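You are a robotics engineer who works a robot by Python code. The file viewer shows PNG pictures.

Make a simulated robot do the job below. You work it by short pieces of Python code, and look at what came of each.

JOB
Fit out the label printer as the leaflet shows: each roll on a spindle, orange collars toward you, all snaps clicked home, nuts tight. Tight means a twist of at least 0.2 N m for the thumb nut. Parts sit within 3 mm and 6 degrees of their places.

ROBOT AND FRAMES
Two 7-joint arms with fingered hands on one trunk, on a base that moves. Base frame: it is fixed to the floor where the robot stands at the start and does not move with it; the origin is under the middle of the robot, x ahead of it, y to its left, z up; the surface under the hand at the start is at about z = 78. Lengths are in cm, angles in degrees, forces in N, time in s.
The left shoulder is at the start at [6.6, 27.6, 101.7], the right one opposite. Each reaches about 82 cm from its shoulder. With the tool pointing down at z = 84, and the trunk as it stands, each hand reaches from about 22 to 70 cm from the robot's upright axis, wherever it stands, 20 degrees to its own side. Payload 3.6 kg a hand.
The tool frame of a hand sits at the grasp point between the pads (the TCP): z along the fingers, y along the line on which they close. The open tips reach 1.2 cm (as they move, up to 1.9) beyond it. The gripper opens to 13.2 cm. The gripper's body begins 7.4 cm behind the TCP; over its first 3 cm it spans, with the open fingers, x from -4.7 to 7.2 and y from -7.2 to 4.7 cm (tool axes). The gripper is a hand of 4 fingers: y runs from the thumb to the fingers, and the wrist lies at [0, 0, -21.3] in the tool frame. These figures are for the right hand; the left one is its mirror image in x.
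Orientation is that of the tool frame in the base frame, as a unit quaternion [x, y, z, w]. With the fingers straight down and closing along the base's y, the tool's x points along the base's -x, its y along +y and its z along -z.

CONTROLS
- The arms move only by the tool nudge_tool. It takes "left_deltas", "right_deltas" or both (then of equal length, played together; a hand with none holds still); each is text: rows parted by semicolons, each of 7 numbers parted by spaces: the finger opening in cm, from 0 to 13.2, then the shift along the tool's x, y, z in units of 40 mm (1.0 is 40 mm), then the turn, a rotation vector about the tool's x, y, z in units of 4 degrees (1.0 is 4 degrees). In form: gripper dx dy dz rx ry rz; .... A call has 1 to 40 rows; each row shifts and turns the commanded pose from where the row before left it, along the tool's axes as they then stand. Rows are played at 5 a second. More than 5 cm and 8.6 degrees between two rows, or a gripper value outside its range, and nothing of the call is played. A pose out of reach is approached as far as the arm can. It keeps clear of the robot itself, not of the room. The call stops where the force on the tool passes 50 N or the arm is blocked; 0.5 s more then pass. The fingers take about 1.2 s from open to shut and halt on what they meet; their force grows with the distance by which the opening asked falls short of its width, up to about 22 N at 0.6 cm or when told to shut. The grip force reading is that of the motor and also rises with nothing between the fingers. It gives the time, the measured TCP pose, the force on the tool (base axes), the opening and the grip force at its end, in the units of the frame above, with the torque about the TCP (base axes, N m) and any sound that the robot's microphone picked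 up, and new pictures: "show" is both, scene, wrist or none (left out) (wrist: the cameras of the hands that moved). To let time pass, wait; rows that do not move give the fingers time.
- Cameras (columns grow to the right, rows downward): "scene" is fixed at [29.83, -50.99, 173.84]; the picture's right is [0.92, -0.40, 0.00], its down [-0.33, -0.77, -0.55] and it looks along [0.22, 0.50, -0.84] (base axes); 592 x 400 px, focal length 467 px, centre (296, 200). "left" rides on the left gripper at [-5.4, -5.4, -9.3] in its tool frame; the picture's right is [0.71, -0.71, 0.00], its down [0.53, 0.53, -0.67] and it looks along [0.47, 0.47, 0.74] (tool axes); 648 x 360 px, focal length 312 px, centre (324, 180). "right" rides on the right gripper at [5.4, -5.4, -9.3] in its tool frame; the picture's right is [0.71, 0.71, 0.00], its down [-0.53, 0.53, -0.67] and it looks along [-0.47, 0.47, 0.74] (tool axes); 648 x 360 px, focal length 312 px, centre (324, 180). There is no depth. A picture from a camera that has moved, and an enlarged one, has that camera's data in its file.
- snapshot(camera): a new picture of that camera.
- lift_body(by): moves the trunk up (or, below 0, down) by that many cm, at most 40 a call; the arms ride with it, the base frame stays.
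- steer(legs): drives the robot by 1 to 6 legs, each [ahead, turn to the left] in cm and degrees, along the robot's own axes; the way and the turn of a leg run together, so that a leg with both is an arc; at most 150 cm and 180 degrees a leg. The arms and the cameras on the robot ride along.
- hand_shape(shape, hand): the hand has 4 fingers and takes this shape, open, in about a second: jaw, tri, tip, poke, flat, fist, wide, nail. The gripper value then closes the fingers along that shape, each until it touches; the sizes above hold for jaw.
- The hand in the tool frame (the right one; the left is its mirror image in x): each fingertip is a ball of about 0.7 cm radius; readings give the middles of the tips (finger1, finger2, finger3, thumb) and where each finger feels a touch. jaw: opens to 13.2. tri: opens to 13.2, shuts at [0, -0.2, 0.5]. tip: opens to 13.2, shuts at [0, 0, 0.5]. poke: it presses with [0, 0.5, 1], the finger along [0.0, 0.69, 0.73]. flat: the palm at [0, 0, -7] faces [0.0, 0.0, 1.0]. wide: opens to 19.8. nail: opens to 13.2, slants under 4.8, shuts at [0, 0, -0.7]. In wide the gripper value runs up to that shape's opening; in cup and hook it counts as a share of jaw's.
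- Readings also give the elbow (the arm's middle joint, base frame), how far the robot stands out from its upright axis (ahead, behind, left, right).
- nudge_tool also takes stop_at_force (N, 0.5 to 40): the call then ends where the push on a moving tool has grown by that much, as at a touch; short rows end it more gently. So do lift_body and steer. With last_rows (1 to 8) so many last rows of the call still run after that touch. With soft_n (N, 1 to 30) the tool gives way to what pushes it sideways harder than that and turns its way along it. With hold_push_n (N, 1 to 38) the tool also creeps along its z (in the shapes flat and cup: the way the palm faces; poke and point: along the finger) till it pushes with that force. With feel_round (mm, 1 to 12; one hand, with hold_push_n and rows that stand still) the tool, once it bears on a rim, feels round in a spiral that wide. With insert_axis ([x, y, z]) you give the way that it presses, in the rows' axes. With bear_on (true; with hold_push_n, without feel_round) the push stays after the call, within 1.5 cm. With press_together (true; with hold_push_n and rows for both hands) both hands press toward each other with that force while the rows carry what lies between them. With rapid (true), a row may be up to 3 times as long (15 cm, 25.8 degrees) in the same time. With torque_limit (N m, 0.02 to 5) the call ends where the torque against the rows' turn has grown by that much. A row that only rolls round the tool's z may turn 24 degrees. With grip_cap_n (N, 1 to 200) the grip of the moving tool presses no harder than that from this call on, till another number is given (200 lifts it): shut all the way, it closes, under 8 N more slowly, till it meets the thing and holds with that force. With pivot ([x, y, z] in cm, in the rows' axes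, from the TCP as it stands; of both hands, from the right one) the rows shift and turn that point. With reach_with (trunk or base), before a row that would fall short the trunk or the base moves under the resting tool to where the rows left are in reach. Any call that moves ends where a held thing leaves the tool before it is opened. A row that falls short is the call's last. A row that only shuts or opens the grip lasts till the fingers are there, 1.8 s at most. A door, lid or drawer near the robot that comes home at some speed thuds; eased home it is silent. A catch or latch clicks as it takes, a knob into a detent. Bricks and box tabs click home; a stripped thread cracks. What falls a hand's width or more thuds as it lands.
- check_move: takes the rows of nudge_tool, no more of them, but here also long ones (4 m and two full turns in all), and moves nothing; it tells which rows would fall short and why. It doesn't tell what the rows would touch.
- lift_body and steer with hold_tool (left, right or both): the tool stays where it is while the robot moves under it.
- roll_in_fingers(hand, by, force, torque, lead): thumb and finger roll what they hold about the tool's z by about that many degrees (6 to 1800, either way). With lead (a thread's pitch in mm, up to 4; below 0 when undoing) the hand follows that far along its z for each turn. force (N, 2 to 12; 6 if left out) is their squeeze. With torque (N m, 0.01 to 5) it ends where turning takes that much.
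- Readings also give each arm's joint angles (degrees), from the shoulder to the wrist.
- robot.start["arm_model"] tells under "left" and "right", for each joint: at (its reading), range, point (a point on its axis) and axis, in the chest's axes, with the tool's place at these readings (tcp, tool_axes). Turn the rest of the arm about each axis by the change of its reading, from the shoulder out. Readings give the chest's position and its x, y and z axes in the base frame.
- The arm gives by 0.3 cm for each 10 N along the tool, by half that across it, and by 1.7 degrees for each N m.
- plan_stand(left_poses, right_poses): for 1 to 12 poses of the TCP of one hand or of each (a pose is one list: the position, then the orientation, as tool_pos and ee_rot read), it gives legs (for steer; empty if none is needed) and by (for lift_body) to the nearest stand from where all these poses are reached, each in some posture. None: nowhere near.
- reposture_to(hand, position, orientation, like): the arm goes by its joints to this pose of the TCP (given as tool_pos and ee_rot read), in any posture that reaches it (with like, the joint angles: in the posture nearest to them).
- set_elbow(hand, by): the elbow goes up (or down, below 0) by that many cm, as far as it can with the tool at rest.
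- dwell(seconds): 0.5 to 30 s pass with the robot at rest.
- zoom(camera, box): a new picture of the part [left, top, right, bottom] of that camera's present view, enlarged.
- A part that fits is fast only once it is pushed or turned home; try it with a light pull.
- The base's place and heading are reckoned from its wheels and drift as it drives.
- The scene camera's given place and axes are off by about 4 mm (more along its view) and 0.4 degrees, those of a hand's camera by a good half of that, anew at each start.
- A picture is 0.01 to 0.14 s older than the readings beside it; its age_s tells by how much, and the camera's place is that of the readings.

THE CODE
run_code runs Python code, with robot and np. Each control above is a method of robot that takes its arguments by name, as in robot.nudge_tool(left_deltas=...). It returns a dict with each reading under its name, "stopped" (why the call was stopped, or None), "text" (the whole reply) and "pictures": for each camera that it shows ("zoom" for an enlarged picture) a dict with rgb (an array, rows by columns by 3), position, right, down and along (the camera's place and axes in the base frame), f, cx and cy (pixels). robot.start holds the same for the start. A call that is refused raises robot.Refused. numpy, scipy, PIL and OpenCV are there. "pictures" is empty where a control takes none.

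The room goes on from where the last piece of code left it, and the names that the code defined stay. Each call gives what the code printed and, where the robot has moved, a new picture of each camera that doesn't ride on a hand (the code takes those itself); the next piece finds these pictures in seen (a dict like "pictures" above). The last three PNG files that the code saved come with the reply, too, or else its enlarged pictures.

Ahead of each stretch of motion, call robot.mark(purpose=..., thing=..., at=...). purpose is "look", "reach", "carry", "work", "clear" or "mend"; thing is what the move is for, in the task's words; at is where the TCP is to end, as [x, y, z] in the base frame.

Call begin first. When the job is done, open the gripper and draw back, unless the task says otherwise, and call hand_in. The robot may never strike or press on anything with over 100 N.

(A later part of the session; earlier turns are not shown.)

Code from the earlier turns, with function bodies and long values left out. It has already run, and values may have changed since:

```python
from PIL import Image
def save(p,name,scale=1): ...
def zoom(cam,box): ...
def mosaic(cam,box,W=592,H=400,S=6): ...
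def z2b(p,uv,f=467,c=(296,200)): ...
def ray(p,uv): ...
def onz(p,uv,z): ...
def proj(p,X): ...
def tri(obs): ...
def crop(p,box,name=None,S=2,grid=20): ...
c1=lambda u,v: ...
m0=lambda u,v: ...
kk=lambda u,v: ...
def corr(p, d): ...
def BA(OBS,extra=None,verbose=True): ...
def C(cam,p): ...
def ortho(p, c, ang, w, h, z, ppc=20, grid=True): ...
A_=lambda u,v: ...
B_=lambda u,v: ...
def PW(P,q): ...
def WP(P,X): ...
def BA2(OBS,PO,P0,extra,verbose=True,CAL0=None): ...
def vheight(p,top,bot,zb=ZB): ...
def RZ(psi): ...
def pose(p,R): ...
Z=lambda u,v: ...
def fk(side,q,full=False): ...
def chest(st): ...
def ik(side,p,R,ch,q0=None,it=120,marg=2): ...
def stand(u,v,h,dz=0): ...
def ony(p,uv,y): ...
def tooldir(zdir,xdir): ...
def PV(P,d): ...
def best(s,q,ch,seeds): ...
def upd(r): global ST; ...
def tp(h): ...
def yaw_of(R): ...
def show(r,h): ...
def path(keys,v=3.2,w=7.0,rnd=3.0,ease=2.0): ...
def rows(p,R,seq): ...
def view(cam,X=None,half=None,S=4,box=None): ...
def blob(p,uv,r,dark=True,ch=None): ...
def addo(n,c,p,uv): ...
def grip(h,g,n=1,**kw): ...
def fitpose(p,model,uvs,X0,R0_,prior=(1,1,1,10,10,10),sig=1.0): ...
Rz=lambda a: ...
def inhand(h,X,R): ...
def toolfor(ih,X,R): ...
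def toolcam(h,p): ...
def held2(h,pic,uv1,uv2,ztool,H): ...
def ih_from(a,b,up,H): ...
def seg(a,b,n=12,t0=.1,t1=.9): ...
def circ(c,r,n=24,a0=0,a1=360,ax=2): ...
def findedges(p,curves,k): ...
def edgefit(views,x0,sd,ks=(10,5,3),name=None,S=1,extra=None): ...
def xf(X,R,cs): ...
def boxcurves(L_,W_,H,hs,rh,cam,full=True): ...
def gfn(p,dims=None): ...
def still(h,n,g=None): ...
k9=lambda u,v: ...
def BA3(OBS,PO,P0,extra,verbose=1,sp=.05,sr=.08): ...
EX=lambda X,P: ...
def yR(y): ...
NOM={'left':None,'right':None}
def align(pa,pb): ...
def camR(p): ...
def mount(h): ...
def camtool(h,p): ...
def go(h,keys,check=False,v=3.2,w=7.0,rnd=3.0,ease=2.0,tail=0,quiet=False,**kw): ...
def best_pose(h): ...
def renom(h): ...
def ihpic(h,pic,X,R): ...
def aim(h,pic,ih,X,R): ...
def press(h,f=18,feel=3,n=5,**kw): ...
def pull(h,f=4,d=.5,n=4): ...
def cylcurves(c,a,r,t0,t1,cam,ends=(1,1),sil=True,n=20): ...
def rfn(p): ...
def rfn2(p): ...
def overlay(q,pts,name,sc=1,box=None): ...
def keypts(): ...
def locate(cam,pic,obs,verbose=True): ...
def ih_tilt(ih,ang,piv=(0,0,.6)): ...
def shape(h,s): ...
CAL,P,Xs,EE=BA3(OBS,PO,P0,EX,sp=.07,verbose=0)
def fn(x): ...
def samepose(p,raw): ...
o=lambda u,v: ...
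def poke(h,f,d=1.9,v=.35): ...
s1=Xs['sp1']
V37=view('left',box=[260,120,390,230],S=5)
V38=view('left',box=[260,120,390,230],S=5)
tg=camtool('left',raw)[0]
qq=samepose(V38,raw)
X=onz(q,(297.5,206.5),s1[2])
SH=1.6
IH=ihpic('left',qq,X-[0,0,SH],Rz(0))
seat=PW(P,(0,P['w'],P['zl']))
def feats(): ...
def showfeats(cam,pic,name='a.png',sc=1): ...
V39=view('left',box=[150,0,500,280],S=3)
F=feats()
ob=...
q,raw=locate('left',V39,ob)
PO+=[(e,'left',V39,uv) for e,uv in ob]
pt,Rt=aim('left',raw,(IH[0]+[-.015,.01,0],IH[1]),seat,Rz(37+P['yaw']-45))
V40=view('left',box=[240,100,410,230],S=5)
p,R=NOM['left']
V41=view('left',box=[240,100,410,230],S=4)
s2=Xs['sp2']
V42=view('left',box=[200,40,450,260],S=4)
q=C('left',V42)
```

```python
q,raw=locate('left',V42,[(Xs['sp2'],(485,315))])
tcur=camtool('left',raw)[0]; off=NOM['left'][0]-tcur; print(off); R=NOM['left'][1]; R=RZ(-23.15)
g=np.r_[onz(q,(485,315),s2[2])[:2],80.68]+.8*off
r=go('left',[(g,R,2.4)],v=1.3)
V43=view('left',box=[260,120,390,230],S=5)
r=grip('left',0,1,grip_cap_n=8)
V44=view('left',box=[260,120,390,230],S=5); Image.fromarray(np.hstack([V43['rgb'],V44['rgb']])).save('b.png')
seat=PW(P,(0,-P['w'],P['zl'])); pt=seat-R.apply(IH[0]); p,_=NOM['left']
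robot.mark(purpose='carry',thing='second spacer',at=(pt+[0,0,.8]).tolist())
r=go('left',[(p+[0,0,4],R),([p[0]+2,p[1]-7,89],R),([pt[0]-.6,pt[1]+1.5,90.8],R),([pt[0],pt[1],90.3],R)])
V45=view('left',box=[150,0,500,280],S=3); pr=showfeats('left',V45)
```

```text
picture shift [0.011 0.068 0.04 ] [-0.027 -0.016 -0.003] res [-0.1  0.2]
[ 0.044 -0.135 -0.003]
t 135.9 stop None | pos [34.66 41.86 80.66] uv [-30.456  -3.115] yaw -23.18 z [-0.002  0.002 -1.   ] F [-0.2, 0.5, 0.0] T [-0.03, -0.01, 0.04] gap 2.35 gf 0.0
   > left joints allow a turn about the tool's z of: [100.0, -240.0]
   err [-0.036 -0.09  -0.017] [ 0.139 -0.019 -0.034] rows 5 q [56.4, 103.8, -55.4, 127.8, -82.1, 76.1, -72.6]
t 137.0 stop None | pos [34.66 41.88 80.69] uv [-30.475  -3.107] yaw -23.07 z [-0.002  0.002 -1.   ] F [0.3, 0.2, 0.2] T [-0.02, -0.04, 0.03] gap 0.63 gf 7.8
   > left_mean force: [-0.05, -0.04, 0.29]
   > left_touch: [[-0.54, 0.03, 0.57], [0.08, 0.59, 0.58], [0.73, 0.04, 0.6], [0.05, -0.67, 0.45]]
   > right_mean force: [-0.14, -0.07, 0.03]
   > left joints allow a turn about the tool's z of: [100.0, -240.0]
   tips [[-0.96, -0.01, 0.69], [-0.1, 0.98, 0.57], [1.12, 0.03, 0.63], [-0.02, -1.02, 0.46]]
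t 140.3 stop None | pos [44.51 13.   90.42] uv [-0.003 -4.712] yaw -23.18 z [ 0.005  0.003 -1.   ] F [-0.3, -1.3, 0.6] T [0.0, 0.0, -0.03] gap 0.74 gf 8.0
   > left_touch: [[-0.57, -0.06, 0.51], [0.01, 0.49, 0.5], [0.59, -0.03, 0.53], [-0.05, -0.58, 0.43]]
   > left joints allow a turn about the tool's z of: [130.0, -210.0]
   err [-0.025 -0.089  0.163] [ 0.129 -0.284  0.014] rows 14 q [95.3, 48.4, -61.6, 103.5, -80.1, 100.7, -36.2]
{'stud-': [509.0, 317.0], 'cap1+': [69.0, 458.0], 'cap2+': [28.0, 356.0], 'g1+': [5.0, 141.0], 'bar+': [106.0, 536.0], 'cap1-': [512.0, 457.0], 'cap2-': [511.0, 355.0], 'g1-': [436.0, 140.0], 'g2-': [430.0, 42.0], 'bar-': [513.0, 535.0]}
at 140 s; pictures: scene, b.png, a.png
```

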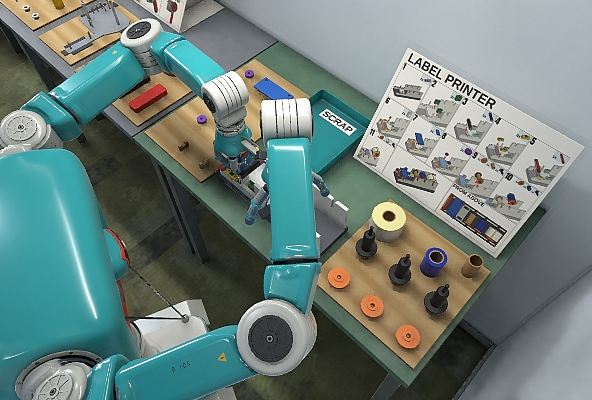

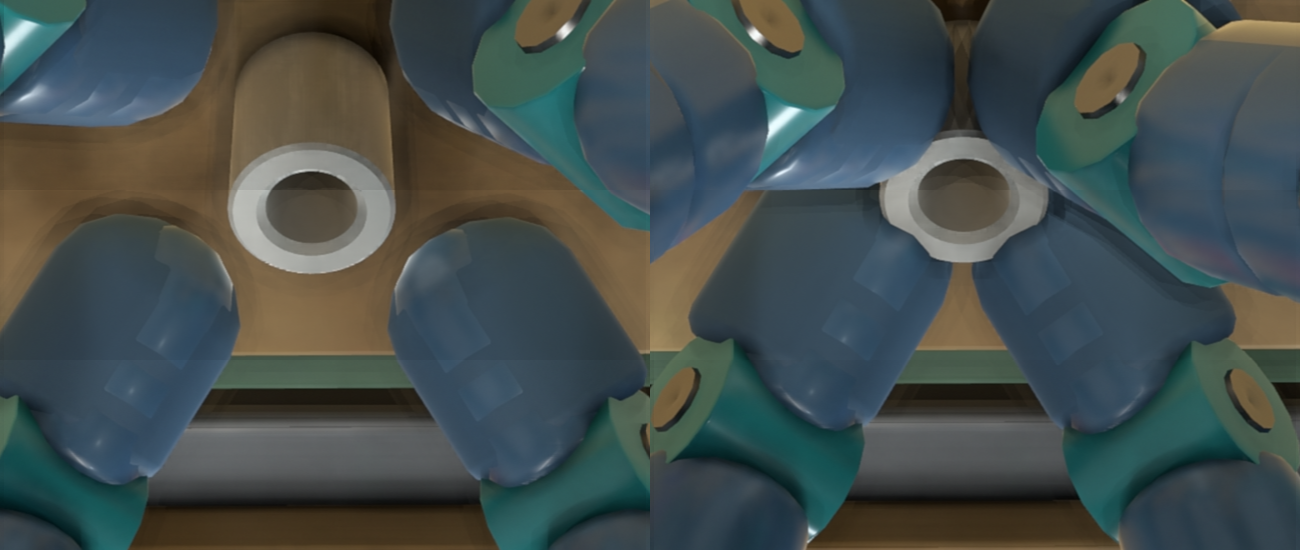

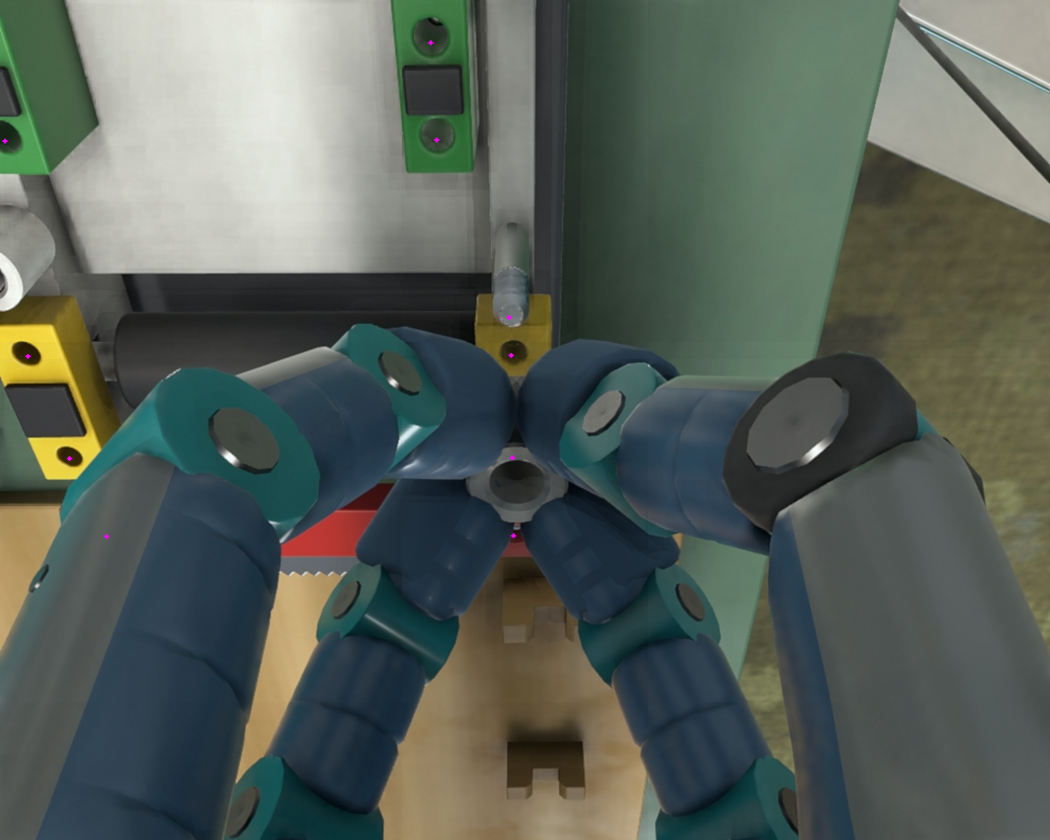

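```python
def toolcam(h,pic):
    pos,Rm=mount(h); Mx=Rm.as_matrix(); o=dict(pic); o.update(position=pos,right=Mx[:,0],down=Mx[:,1],along=Mx[:,2]); return C(h,o)
ob=[(F[k],uv) for k,uv in {'stud-':(511,315),'cap2-':(513,352),'g1-':(437,135),'g2-':(431,35),'cap2+':(26,353),'cap1+':(69,456)}.items()]
q,raw=locate('left',V45,ob); PO+=[(e,'left',V45,uv) for e,uv in ob]
X=onz(toolcam('left',V45),(517,483),0.03); print(X,onz(toolcam('left',V39),(506.5,483),.06))
IH=(X+[0,0,SH],RZ(-23.15).inv())
pt,Rt=aim('left',raw,IH,seat,Rz(0)); print(pt)
r=go('left',[(pt+[0,0,3.3],Rt)],v=1.3,quiet=True)
r=go('left',[(pt+[0,0,.85],Rt)],v=.45,ease=1,stop_at_force=3); print(NOM['left'][0]-pt)
V46=view('left',box=[240,100,410,230],S=4); save(V46,'a.png')
if NOM['left'][0][2]-pt[2]<1.3:
    robot.mark(purpose='clear',thing='second spacer',at=(pt+[0,0,4]).tolist())
    r=grip('left',1.9); V47=view('left',box=[240,100,410,230],S=4); save(V47,'b.png')
z=view('scene',[65,42,80.5],(49,33),S=6); save(z,'c.png',2)
```

```text
picture shift [-0.01   0.087 -0.061] [-0.033 -0.028  0.004] res [-0.4 -1.1 -0.5  0.   0.4 -0.2  0.4  1.2  0.3  0.1 -0.5  0.1]
[-0.072 -0.102  0.03 ] [-0.15   0.009  0.06 ]
[44.651 13.134 84.666]
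t 143.5 stop None | pos [44.62 12.93 85.66] uv [ 0.103 -4.636] yaw -23.18 z [-0.002 -0.002 -1.   ] F [0.3, -1.6, 0.9] T [0.01, -0.04, 0.0] gap 0.74 gf 7.8
   > left_touch: [[-0.59, 0.03, 0.5], [0.02, 0.63, 0.49], [0.52, -0.03, 0.47], [-0.04, -0.53, 0.52]]
   > left joints allow a turn about the tool's z of: [130.0, -210.0]
   err [-0.06  -0.145  0.148] [-0.135  0.083 -0.017] rows 7 q [90.5, 47.8, -64.0, 105.4, -84.6, 96.8, -36.2]
[-0.018 -0.043  0.895]
t 144.4 stop None | pos [44.61 12.98 85.61] uv [ 0.052 -4.626] yaw -23.18 z [-0.002 -0.002 -1.   ] F [-0.2, -0.1, -0.3] T [-0.01, 0.03, 0.01] gap 1.85 gf 0.1
   > left_mean force: [0.48, -0.64, 0.27]
   > right_mean force: [0.24, -0.02, 0.02]
   > left joints allow a turn about the tool's z of: [130.0, -210.0]
   tips [[-1.48, -0.04, 0.47], [0.05, 1.46, 0.57], [1.67, -0.01, 0.45], [-0.08, -1.62, 0.53]]
at 144 s; pictures: scene, a.png, b.png, c.png
```

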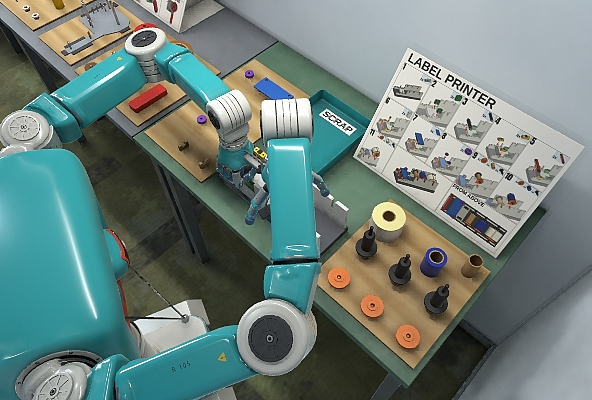

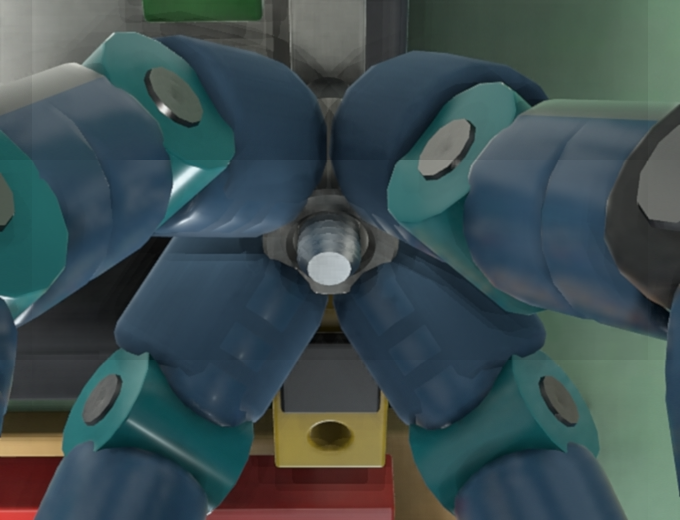

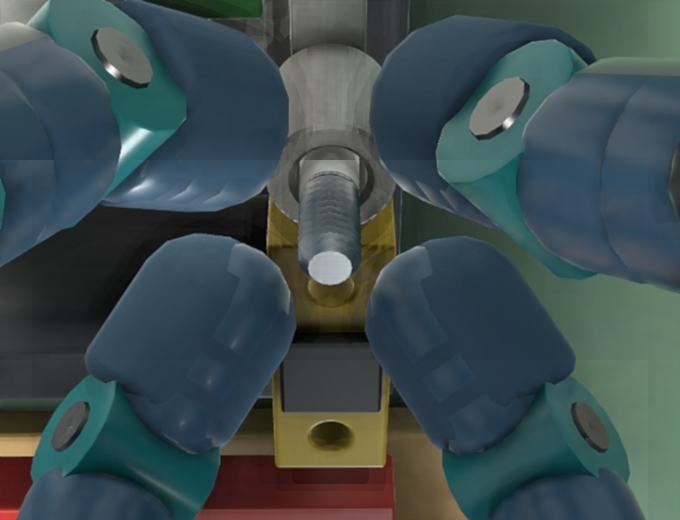

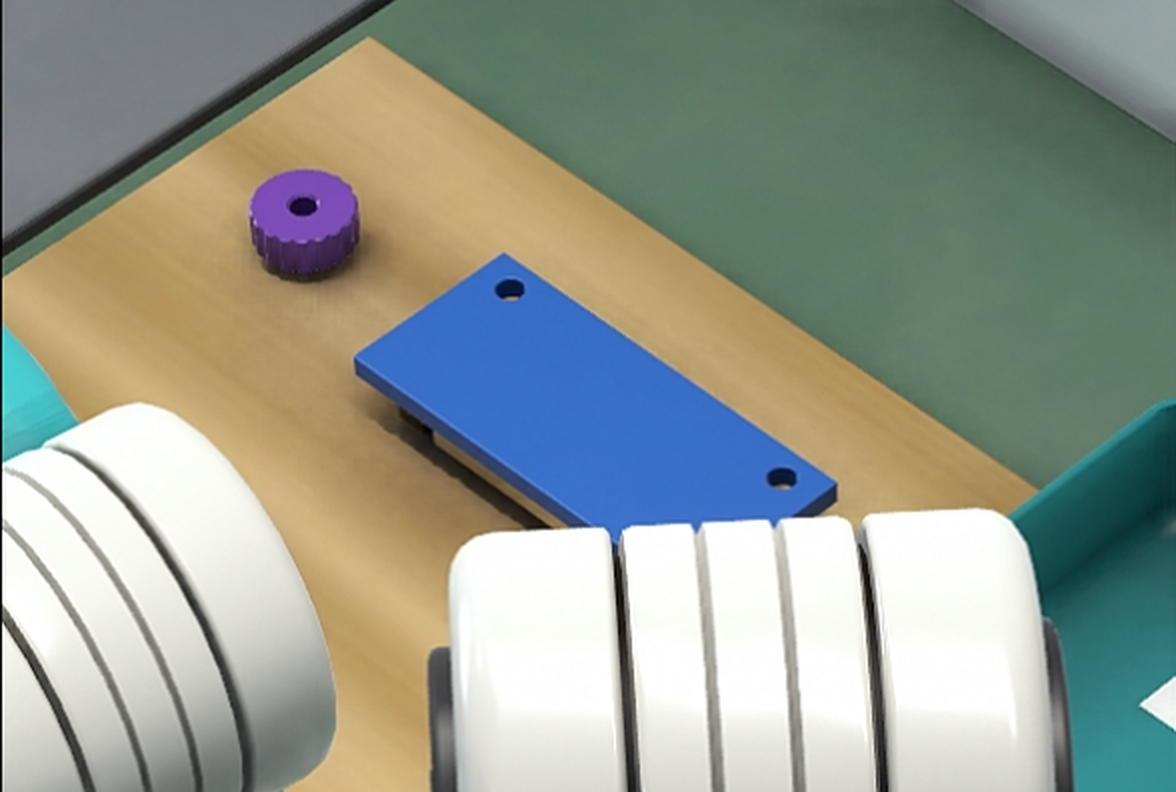

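```python
zq=C('scene',z); zt=Xs['bla'][2]
W=np.array([onz(zq,(u/2,v/2),zt) for u,v in [(354,358),(505,253),(837,484),(510,289),(782,478)]]); print(W,WP(P,W),np.linalg.norm(np.diff(W,axis=0),axis=1))
d=W[3]-W[4]; ya=np.degrees(np.arctan2(d[1],d[0])); hm=(W[3]+W[4])/2; wv=W[0]-W[1]; pc=(W[1]+W[2])/2+wv/2; print(ya,pc,np.linalg.norm(hm-pc))
print(vheight(zq,(354/2,358/2),(356/2,374/2),80.5))
p,R=NOM['left']
ks=[(p+[0,0,3.8],R,2.2),([55,28,88.5],RZ(0),9),([pc[0]-.8,pc[1]-.8,86],RZ(ya-90),12.4),([pc[0],pc[1],84.5],RZ(ya-90),12.4)]
go('left',ks+[([pc[0],pc[1],81.3],RZ(ya-90),12.4)],check=True);
print('scrap',[WP(P,onz(zq,(u/2,v/2),80.9)) for u,v in [(1165,402),(1010,520)]])
```

```text
[[60.228 45.096 80.963]
 [64.859 46.974 80.963]
 [68.961 36.573 80.963]
 [64.495 45.767 80.963]
 [67.872 37.278 80.963]] [[-23.945  21.822  80.963]
 [-23.965  26.818  80.963]
 [-12.785  26.756  80.963]
 [-22.98   26.032  80.963]
 [-13.845  26.007  80.963]] [ 4.996 11.18  10.221  9.135]
111.69125109322145 [64.595 40.835 80.963] 1.7310715128321121
(array([60.224, 45.05 , 80.5  ]), array([60.215, 45.053, 81.005]))
16 rows: every row is in reach
scrap [array([-9.151, 34.12 , 80.9  ]), array([-9.126, 28.745, 80.9  ])]
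at 144 s; pictures: scene
```

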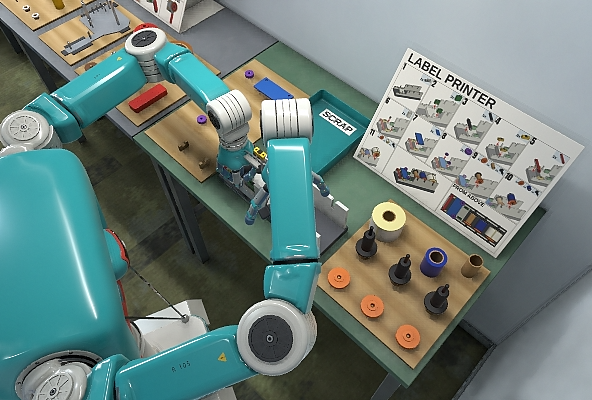

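```python
robot.mark(purpose='reach',thing='blue print head plate',at=pc.tolist())
r=go('left',ks,grip_cap_n=22)
PL=np.array([(sx*2.5,sy*5.58,0) for sx in(-1,1) for sy in(-1,1)]+[(1.72,s*4.55,0) for s in(-1,1)])
V48=mosaic('left',[0,0,648,360],648,360,3); q=C('left',V48); Wp=pc+Rz(ya-90).apply(PL); overlay(q,Wp,'a.png',.75); print((proj(q,Wp)*.75).round(0).tolist())
```

```text
t 147.9 stop None | pos [64.48 40.88 84.5 ] uv [-18.45   24.199] yaw 21.56 z [ 0.    -0.002 -1.   ] F [0.4, -0.2, 0.1] T [0.01, 0.05, -0.01] gap 12.32 gf 0.0
   > left joints allow a turn about the tool's z of: [100.0, -240.0]
   err [-0.099  0.072  0.012] [-0.12  -0.011 -0.116] rows 15 q [91.3, 46.1, -67.4, 29.9, -92.5, 95.4, -65.8]
[[1034.0, 149.0], [645.0, 451.0], [867.0, -79.0], [475.0, 343.0], [847.0, 15.0], [530.0, 336.0]]
at 148 s; pictures: scene, a.png
```

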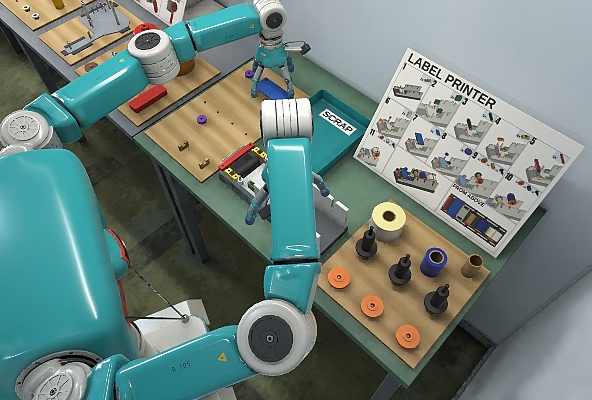

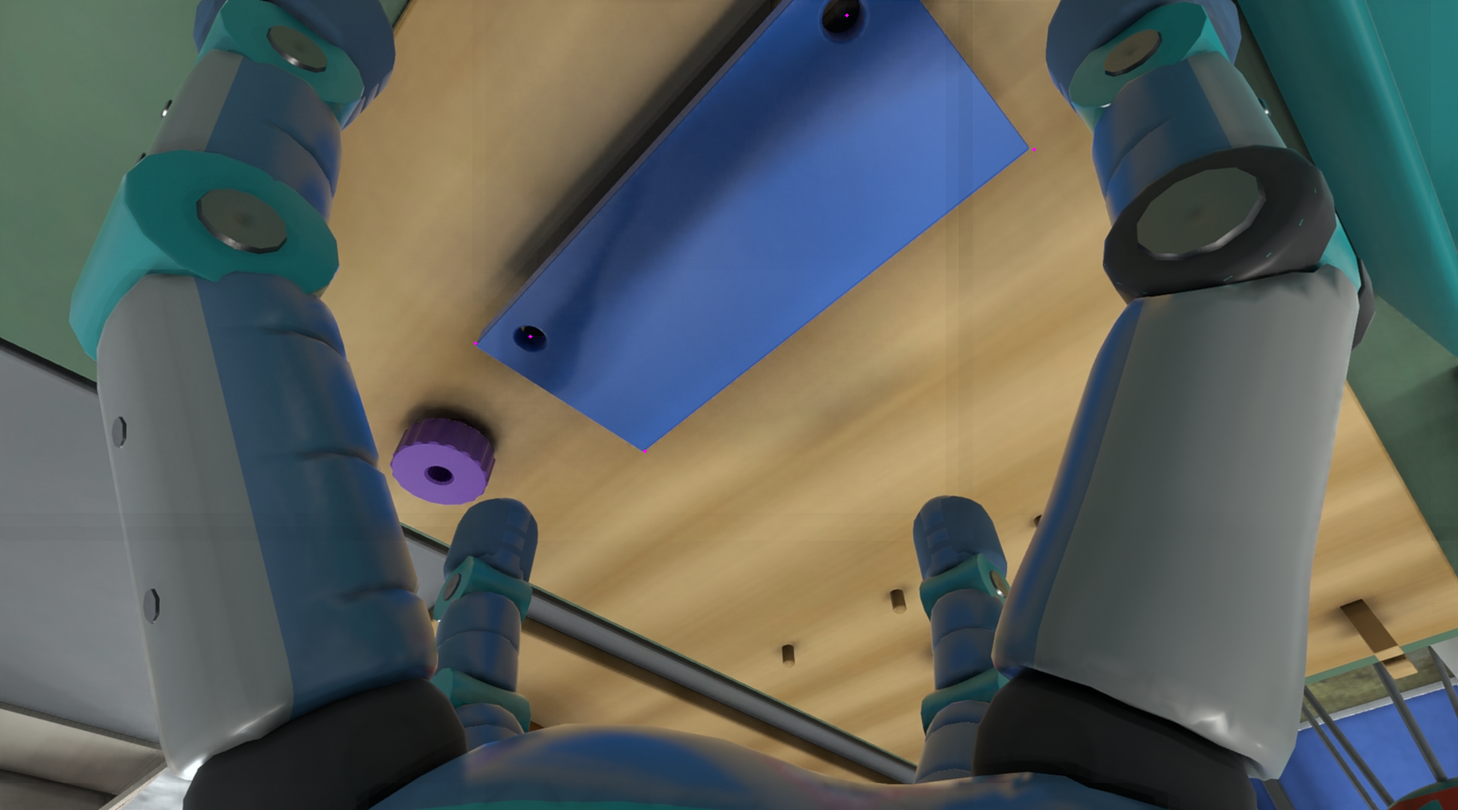

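```python
addo('nut2','left',V48,k9(438,474)); addo('bla','left',V48,k9(530,338))
q,raw=locate('left',V48,[(Xs['nut2'],k9(438,474)),(Xs['bla'],k9(530,338)),(W[4],k9(843,20))])
c=np.array([onz(q,k9(*u),zt) for u in [(476,344),(643,451),(1029,149)]]); print(np.linalg.norm(np.diff(c,axis=0),axis=1)); pc=(c[0]+c[2])/2; print(pc)
tcur=camtool('left',raw)[0]; off=NOM['left'][0]-tcur; print(off)
g=np.r_[pc[:2],81.27]+.8*off
r=go('left',[(g,RZ(ya-90),12.4)],v=1.3)
V49=view('left',box=[150,0,550,270],S=3)
r=grip('left',0,1,grip_cap_n=14)
V50=view('left',box=[150,0,550,270],S=3); Image.fromarray(np.hstack([V49['rgb'][:,100:1100],V50['rgb'][:,100:1100]])).save('a.png')
```

```text
picture shift [ 0.067 -0.029  0.09 ] [ 0.007  0.004 -0.006] res [ 0.6 -0.1 -2.   0.4  0.4 -0.2]
[ 4.977 11.205]
[64.62  40.866 80.963]
[-0.015 -0.047 -0.108]
t 149.1 stop None | pos [64.56 40.92 81.12] uv [-18.457  24.288] yaw 21.56 z [-0.001 -0.004 -1.   ] F [0.5, 0.0, 0.0] T [0.0, 0.02, -0.03] gap 12.32 gf 0.1
   > left joints allow a turn about the tool's z of: [100.0, -230.0]
   err [-0.01   0.135  0.002] [-0.161  0.054 -0.133] rows 5 q [88.0, 45.8, -67.5, 31.2, -92.5, 92.1, -65.1]
t 150.4 stop None | pos [64.57 40.91 81.15] uv [-18.444  24.294] yaw 21.45 z [ 0.002 -0.002 -1.   ] F [1.1, 0.2, 0.6] T [0.0, 0.02, -0.02] gap 10.56 gf 0.0
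   > left_mean force: [-0.1, -0.17, -0.07]
   > right_mean force: [-0.16, -0.08, 0.02]
   > left joints allow a turn about the tool's z of: [100.0, -230.0]
   tips [[-5.33, -0.02, 0.46], [0.02, 6.36, 0.51], [5.44, 0.04, 0.52], [0.01, -6.45, 0.5]]
at 151 s; pictures: scene, a.png
```

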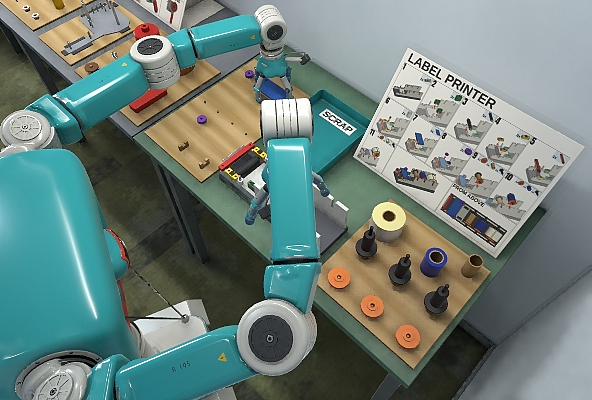

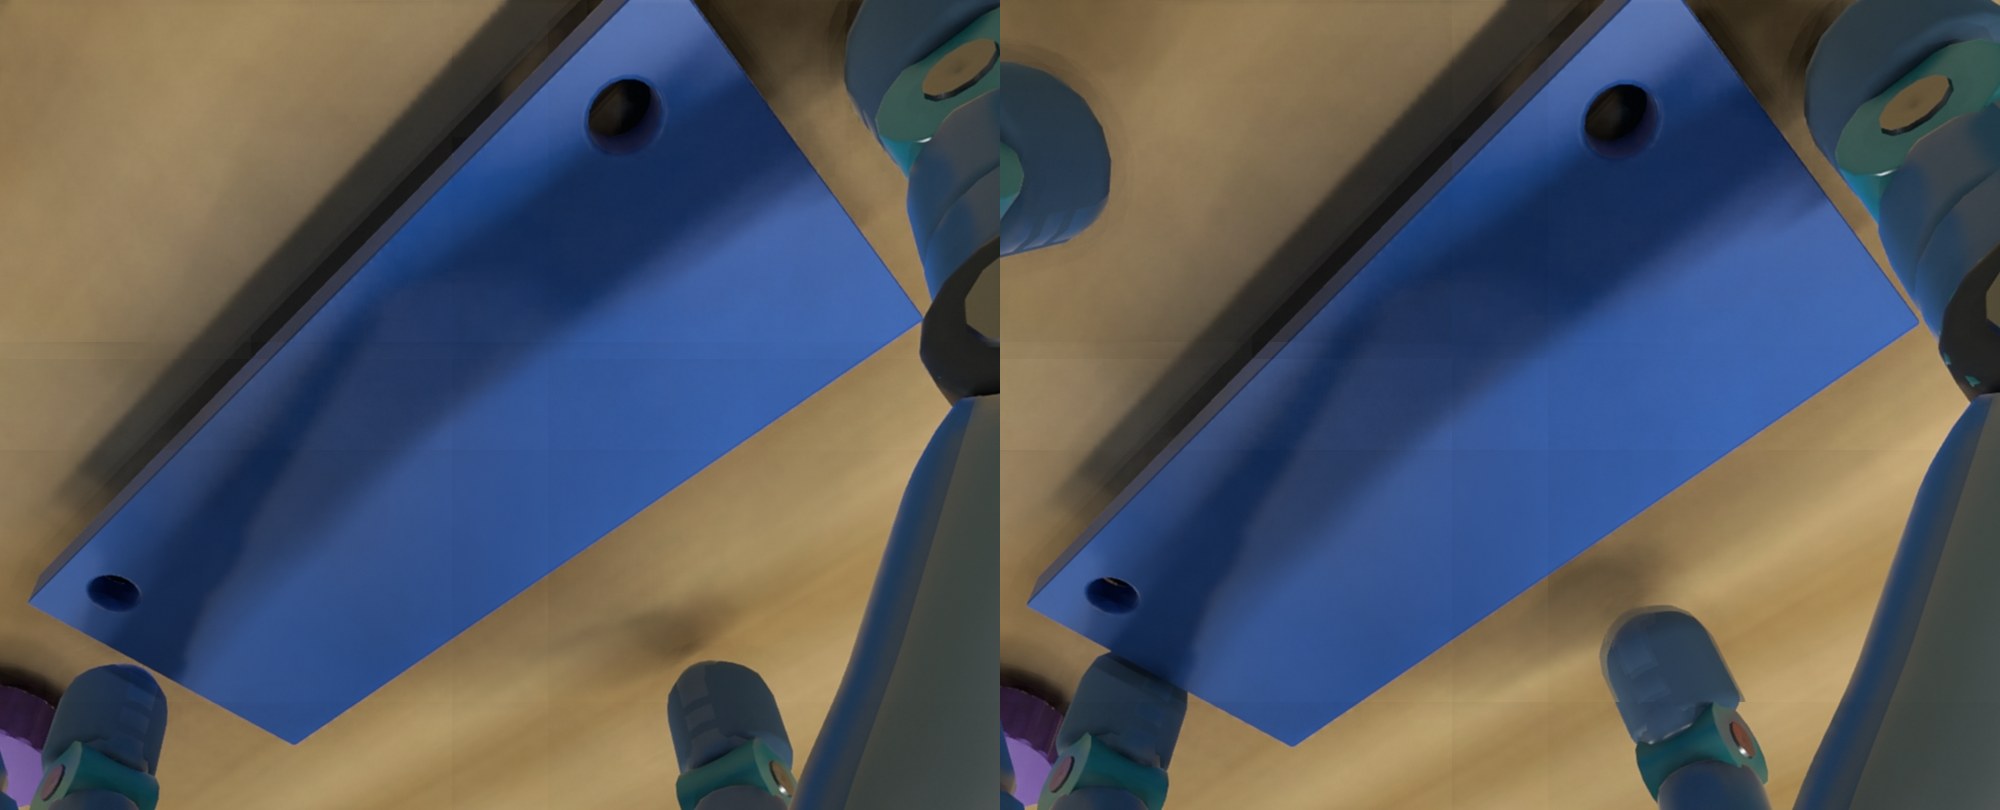

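```python
r=grip('left',0,8)
V50=view('left',box=[150,0,550,270],S=3); save(V50,'a.png')
```

```text
t 154.4 stop None | pos [64.57 40.91 81.13] uv [-18.444  24.294] yaw 21.45 z [ 0.002 -0.002 -1.   ] F [0.1, 0.9, -0.3] T [0.01, 0.01, -0.02] gap 7.86 gf 13.9
   > left_mean force: [-0.02, -0.02, 0.02]
   > left_touch: [[-2.39, 0.03, 0.52], [-0.01, 5.76, 0.59], [2.58, 0.02, 0.41], [-0.02, -5.41, 0.31]]
   > right_mean force: [-0.11, -0.01, 0.0]
   > left joints allow a turn about the tool's z of: [100.0, -230.0]
   tips [[-2.83, -0.02, 0.53], [0.0, 6.1, 0.66], [3.05, 0.03, 0.51], [-0.03, -5.72, 0.48]]
at 154 s; pictures: scene, a.png
```

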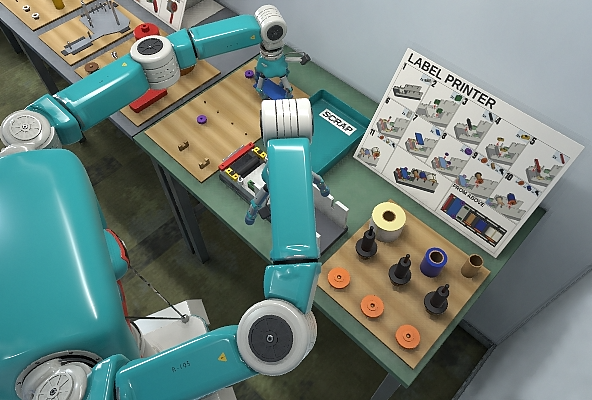

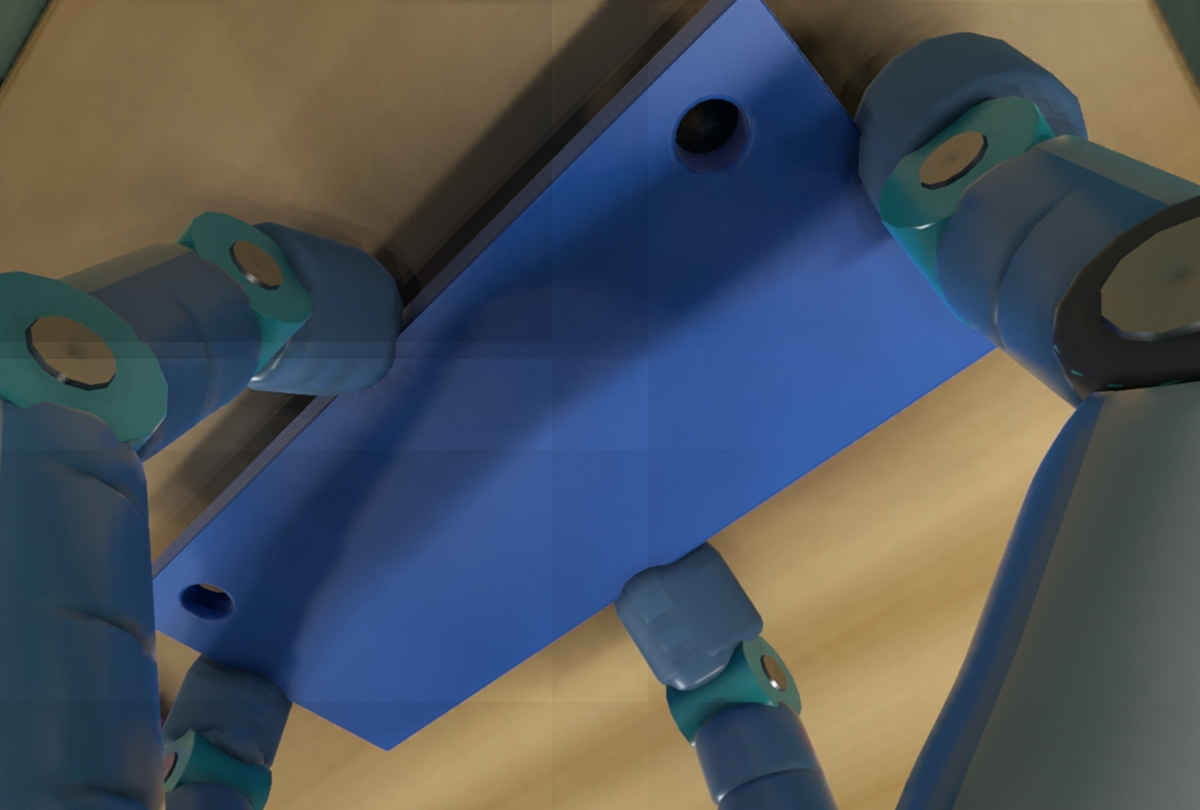

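```python
tg=(NOM['left'][0]+best_pose('left')[0])/2; qt=toolcam('left',V50)
for dz in(.2,.3,.4): print(dz,np.linalg.norm(onz(qt,(207,602),dz)-onz(qt,(713,134),dz)))
ztool=tg[2]-zt+.05; print(ztool)
a,b=onz(qt,(207,602),ztool),onz(qt,(713,134),ztool); print(a,b)
up=NOM['left'][1].inv().apply([0,0,1]); IH=ih_from(a,b,up,.5); print(IH[0])
seat=PW(P,(0,0,P['zl']+SH)); pt,Rt=toolfor(IH,seat,Rz(P['yaw'])); print(pt,yaw_of(Rt),WP(P,pt))
p,R=NOM['left']
robot.mark(purpose='carry',thing='blue print head plate',at=pt.tolist())
r=go('left',[(p+[0,0,3],R),([p[0]-4,p[1]-4,87.5],RZ(5)),([pt[0]+2,pt[1]+4,90.3],RZ(-58)),([pt[0],pt[1],90],Rt)])
V51=view('left',box=[100,0,550,270],S=3); pr=showfeats('left',V51)
```

```text
0.2 9.131872404437564
0.3 9.228515329890424
0.4 9.325158255343283
0.2746250127024041
[-1.595  4.763  0.275] [-1.637 -4.441  0.275]
[-1.616  0.162  0.775]
[48.141 16.193 85.513] -68.4175314489735 [-1.616 -0.153 85.513]
t 158.1 stop None | pos [48.33 16.06 89.96] uv [-1.422 -0.027] yaw -68.40 z [-0.005 -0.004 -1.   ] F [0.4, 0.0, -0.7] T [0.02, -0.03, -0.03] gap 7.85 gf 13.8
   > left_touch: [[-2.44, 0.09, 0.52], [-0.04, 5.75, 0.56], [2.69, 0.0, 0.47], [0.01, -5.41, 0.33]]
   > left joints allow a turn about the tool's z of: [80.0, -260.0]
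   err [ 0.159 -0.082 -0.143] [-0.263  0.215  0.055] rows 16 q [92.6, 49.9, -60.3, 96.6, -82.6, 102.1, -90.8]
{'stud+': [414.0, 457.0], 'stud-': [826.0, 42.0], 'cap1+': [598.0, 520.0], 'cap2+': [505.0, 455.0], 'g1+': [355.0, 287.0], 'g2+': [279.0, 230.0], 'bar+': [677.0, 570.0], 'cap1-': [974.0, 211.0], 'cap2-': [884.0, 100.0], 'bar-': [1046.0, 298.0]}
at 158 s; pictures: scene, a.png
```

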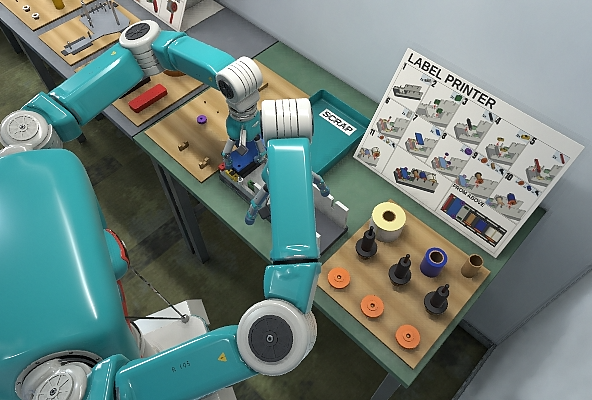

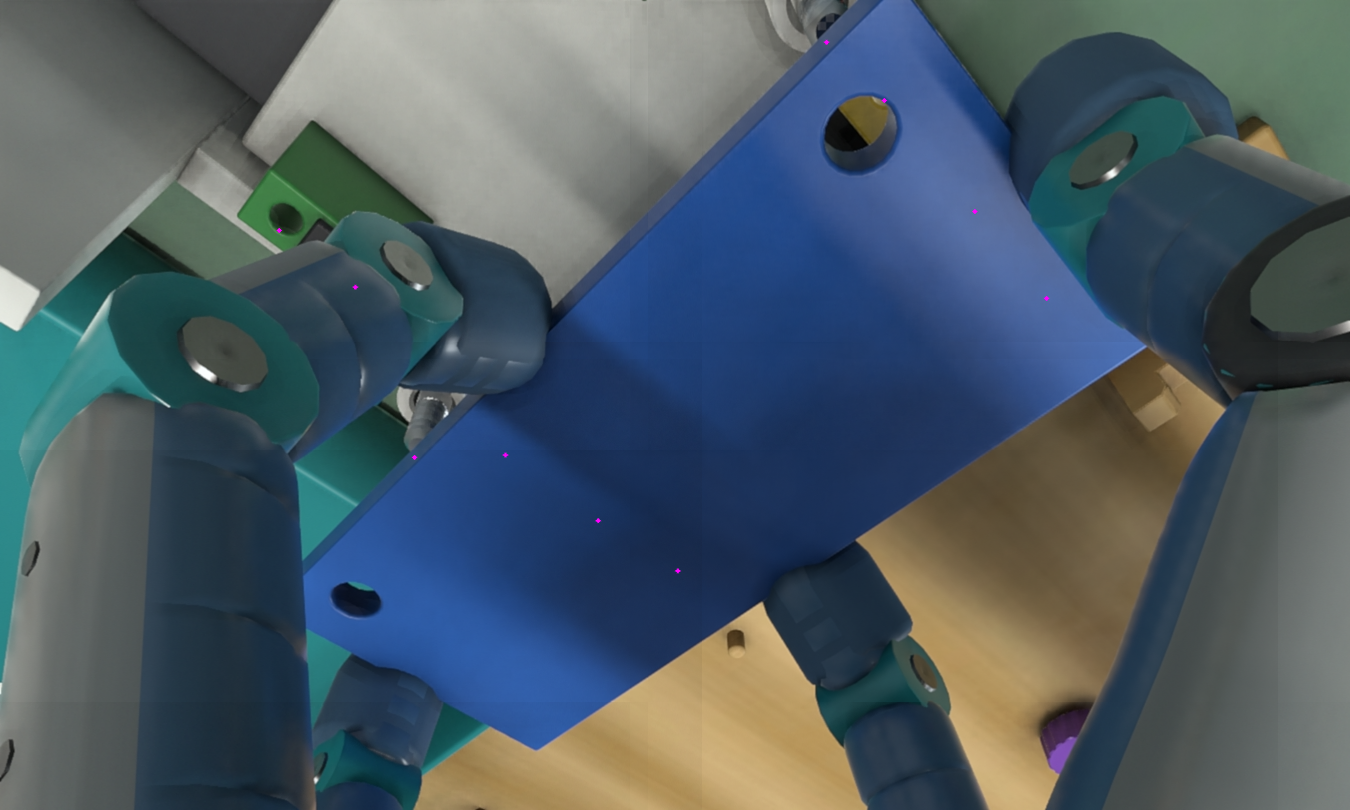

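```python
ob=[(F['g2+'],(286,218)),(F['stud-'],(829,27)),('(ut,w-t,zt)',(41,291)),('(ut,w+t,zt)',(20,331)),('(ut,w+t,zl)',(177,182)),('(0,w,zl+1.6)',(427,402)),(Xs['nut1'],(1076,752))][:6]
q,raw=locate('left',V51,ob)
qt=toolcam('left',V51); a,b=onz(qt,(356.5,600),.19),onz(qt,(861.5,132),.19); print(a,b,np.linalg.norm(a-b))
IH=ih_from(a,b,up,.5)
pt,Rt=aim('left',raw,IH,seat,Rz(P['yaw'])); print(pt,yaw_of(Rt),NOM['left'][0]-camtool('left',raw)[0])
r=go('left',[(pt+[0,0,1.75],Rt)],v=1.3)
V52=view('left',box=[100,0,550,270],S=3); pr=showfeats('left',V52)
```

```text
picture shift [0.074 0.058 0.25 ] [-0.034 -0.117  0.081] res [ 0.4  0.5 -0.   0.9  0.4 -0.3 -1.3 -0.3 -1.9 -2.   5.4  1. ]
[-1.655  4.642  0.19 ] [-1.695 -4.45   0.19 ] 9.092898291360662
[48.001 16.223 85.378] -68.4062216107704 [-0.179 -0.048 -0.05 ]
t 159.6 stop None | pos [48.18 16.13 87.03] uv [-1.543 -0.141] yaw -68.40 z [-0.002  0.004 -1.   ] F [1.0, 0.3, -0.4] T [0.0, 0.0, -0.02] gap 7.85 gf 14.2
   > left_touch: [[-2.33, 0.02, 0.51], [-0.05, 5.81, 0.57], [2.52, 0.05, 0.47], [0.01, -5.44, 0.35]]
   > left joints allow a turn about the tool's z of: [80.0, -260.0]
   err [ 0.158 -0.121 -0.002] [0.188 0.014 0.009] rows 5 q [90.6, 50.3, -62.9, 98.9, -84.6, 98.9, -90.1]
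{'stud+': [378.0, 562.0], 'stud-': [848.0, 118.0], 'cap1+': [587.0, 611.0], 'cap2+': [483.0, 545.0], 'g1+': [309.0, 373.0], 'g2+': [220.0, 313.0], 'bar+': [675.0, 659.0], 'cap1-': [1012.0, 291.0], 'cap2-': [911.0, 171.0], 'bar-': [1089.0, 381.0]}
at 160 s; pictures: scene, a.png
```

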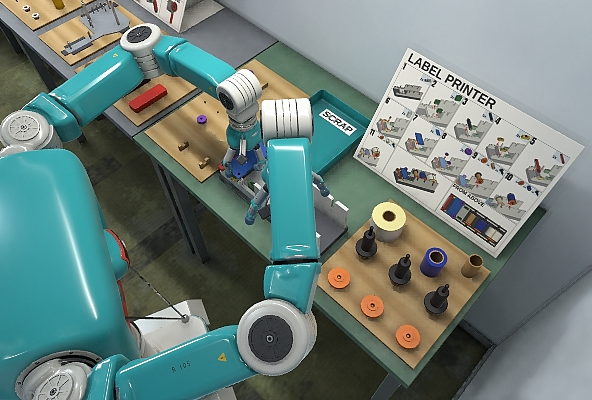

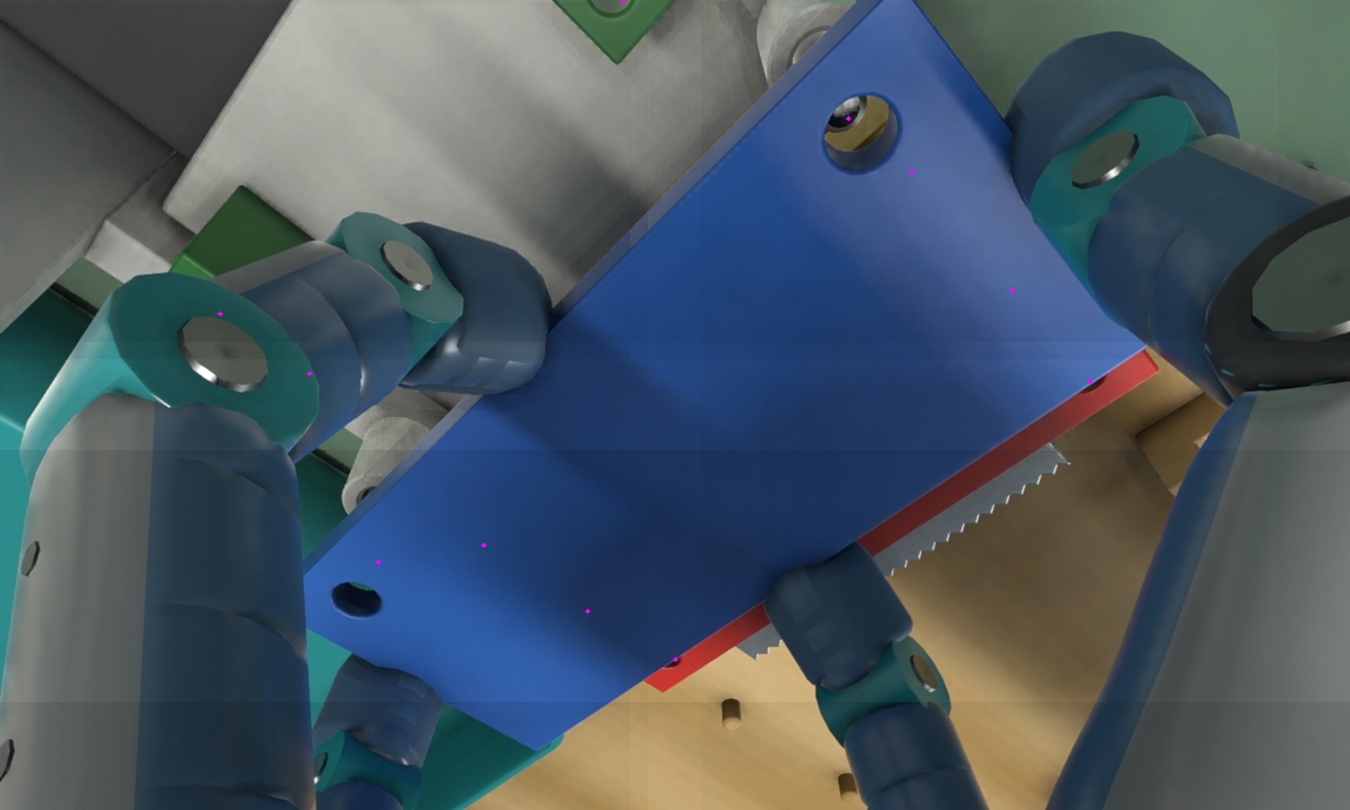

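```python
ob=[(F['stud-'],(848.5,107)),('(ut,w+t,zl)',(84,256)),('(up1,w-t,zp)',(163,208)),('(ug1-.58,-vg+.51,zp+gH)',(617,64)),('(ubar-.7,5.35,zl+1)',(662,692)),('(ubar-.7,-5.35,zl+1)',(1160,369))]
q,raw=locate('left',V52,ob)
pt2,Rt=aim('left',raw,IH,seat,Rz(P['yaw'])); print(pt2,pt2-pt)
pt=pt+.7*(pt2-pt); p,_=NOM['left']
r=go('left',[(np.r_[pt[:2],p[2]-.15],Rt),(pt+[0,0,-.35],Rt)],v=.35,ease=1,rnd=0,stop_at_force=4); print(NOM['left'][0]-pt)
V53=view('left',box=[100,0,550,270],S=3); pr=showfeats('left',V53)
```

```text
picture shift [-0.006  0.148 -0.086] [-0.026  0.053  0.026] res [-3.7  0.2  0.1 -0.6 -0.3  1.2  4.  -0.9  4.7 -0.4 -0.2  1.7]
[48.105 16.228 85.416] [0.104 0.005 0.039]
t 161.7 stop stopped in row 7 (left hand): the force on the tool changed by as much as was asked; the commanded pose now lies on the row's line, as far along as the tool got | pos [48.06 16.11 85.34] uv [-1.569 -0.259] yaw -68.40 z [ 0.001  0.004 -1.   ] F [-0.5, 0.0, -0.6] T [-0.02, -0.04, 0.0] gap 7.85 gf 14.4
   > left_touch: [[-2.45, 0.07, 0.5], [0.06, 5.73, 0.44], [2.62, -0.05, 0.47], [-0.03, -5.49, 0.3]]
   > left joints allow a turn about the tool's z of: [80.0, -260.0]
   > stopped in row 7 (left hand): the force on the tool changed by as much as was asked; the commanded pose now lies on the row's line, as far along as the tool got
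   err [-0.015 -0.     0.363] [ 0.205 -0.093  0.084] rows 7 q [89.0, 50.1, -63.6, 99.4, -86.2, 97.4, -90.1]
[-0.015 -0.     0.013]
{'stud+': [333.0, 636.0], 'stud-': [860.0, 158.0], 'cap1+': [569.0, 675.0], 'cap2+': [454.0, 607.0], 'g1+': [255.0, 429.0], 'g2+': [151.0, 364.0], 'bar+': [666.0, 723.0], 'cap1-': [1040.0, 341.0], 'cap2-': [929.0, 210.0], 'g1-': [599.0, 18.0], 'bar-': [1123.0, 437.0]}
at 162 s; pictures: scene, a.png
```

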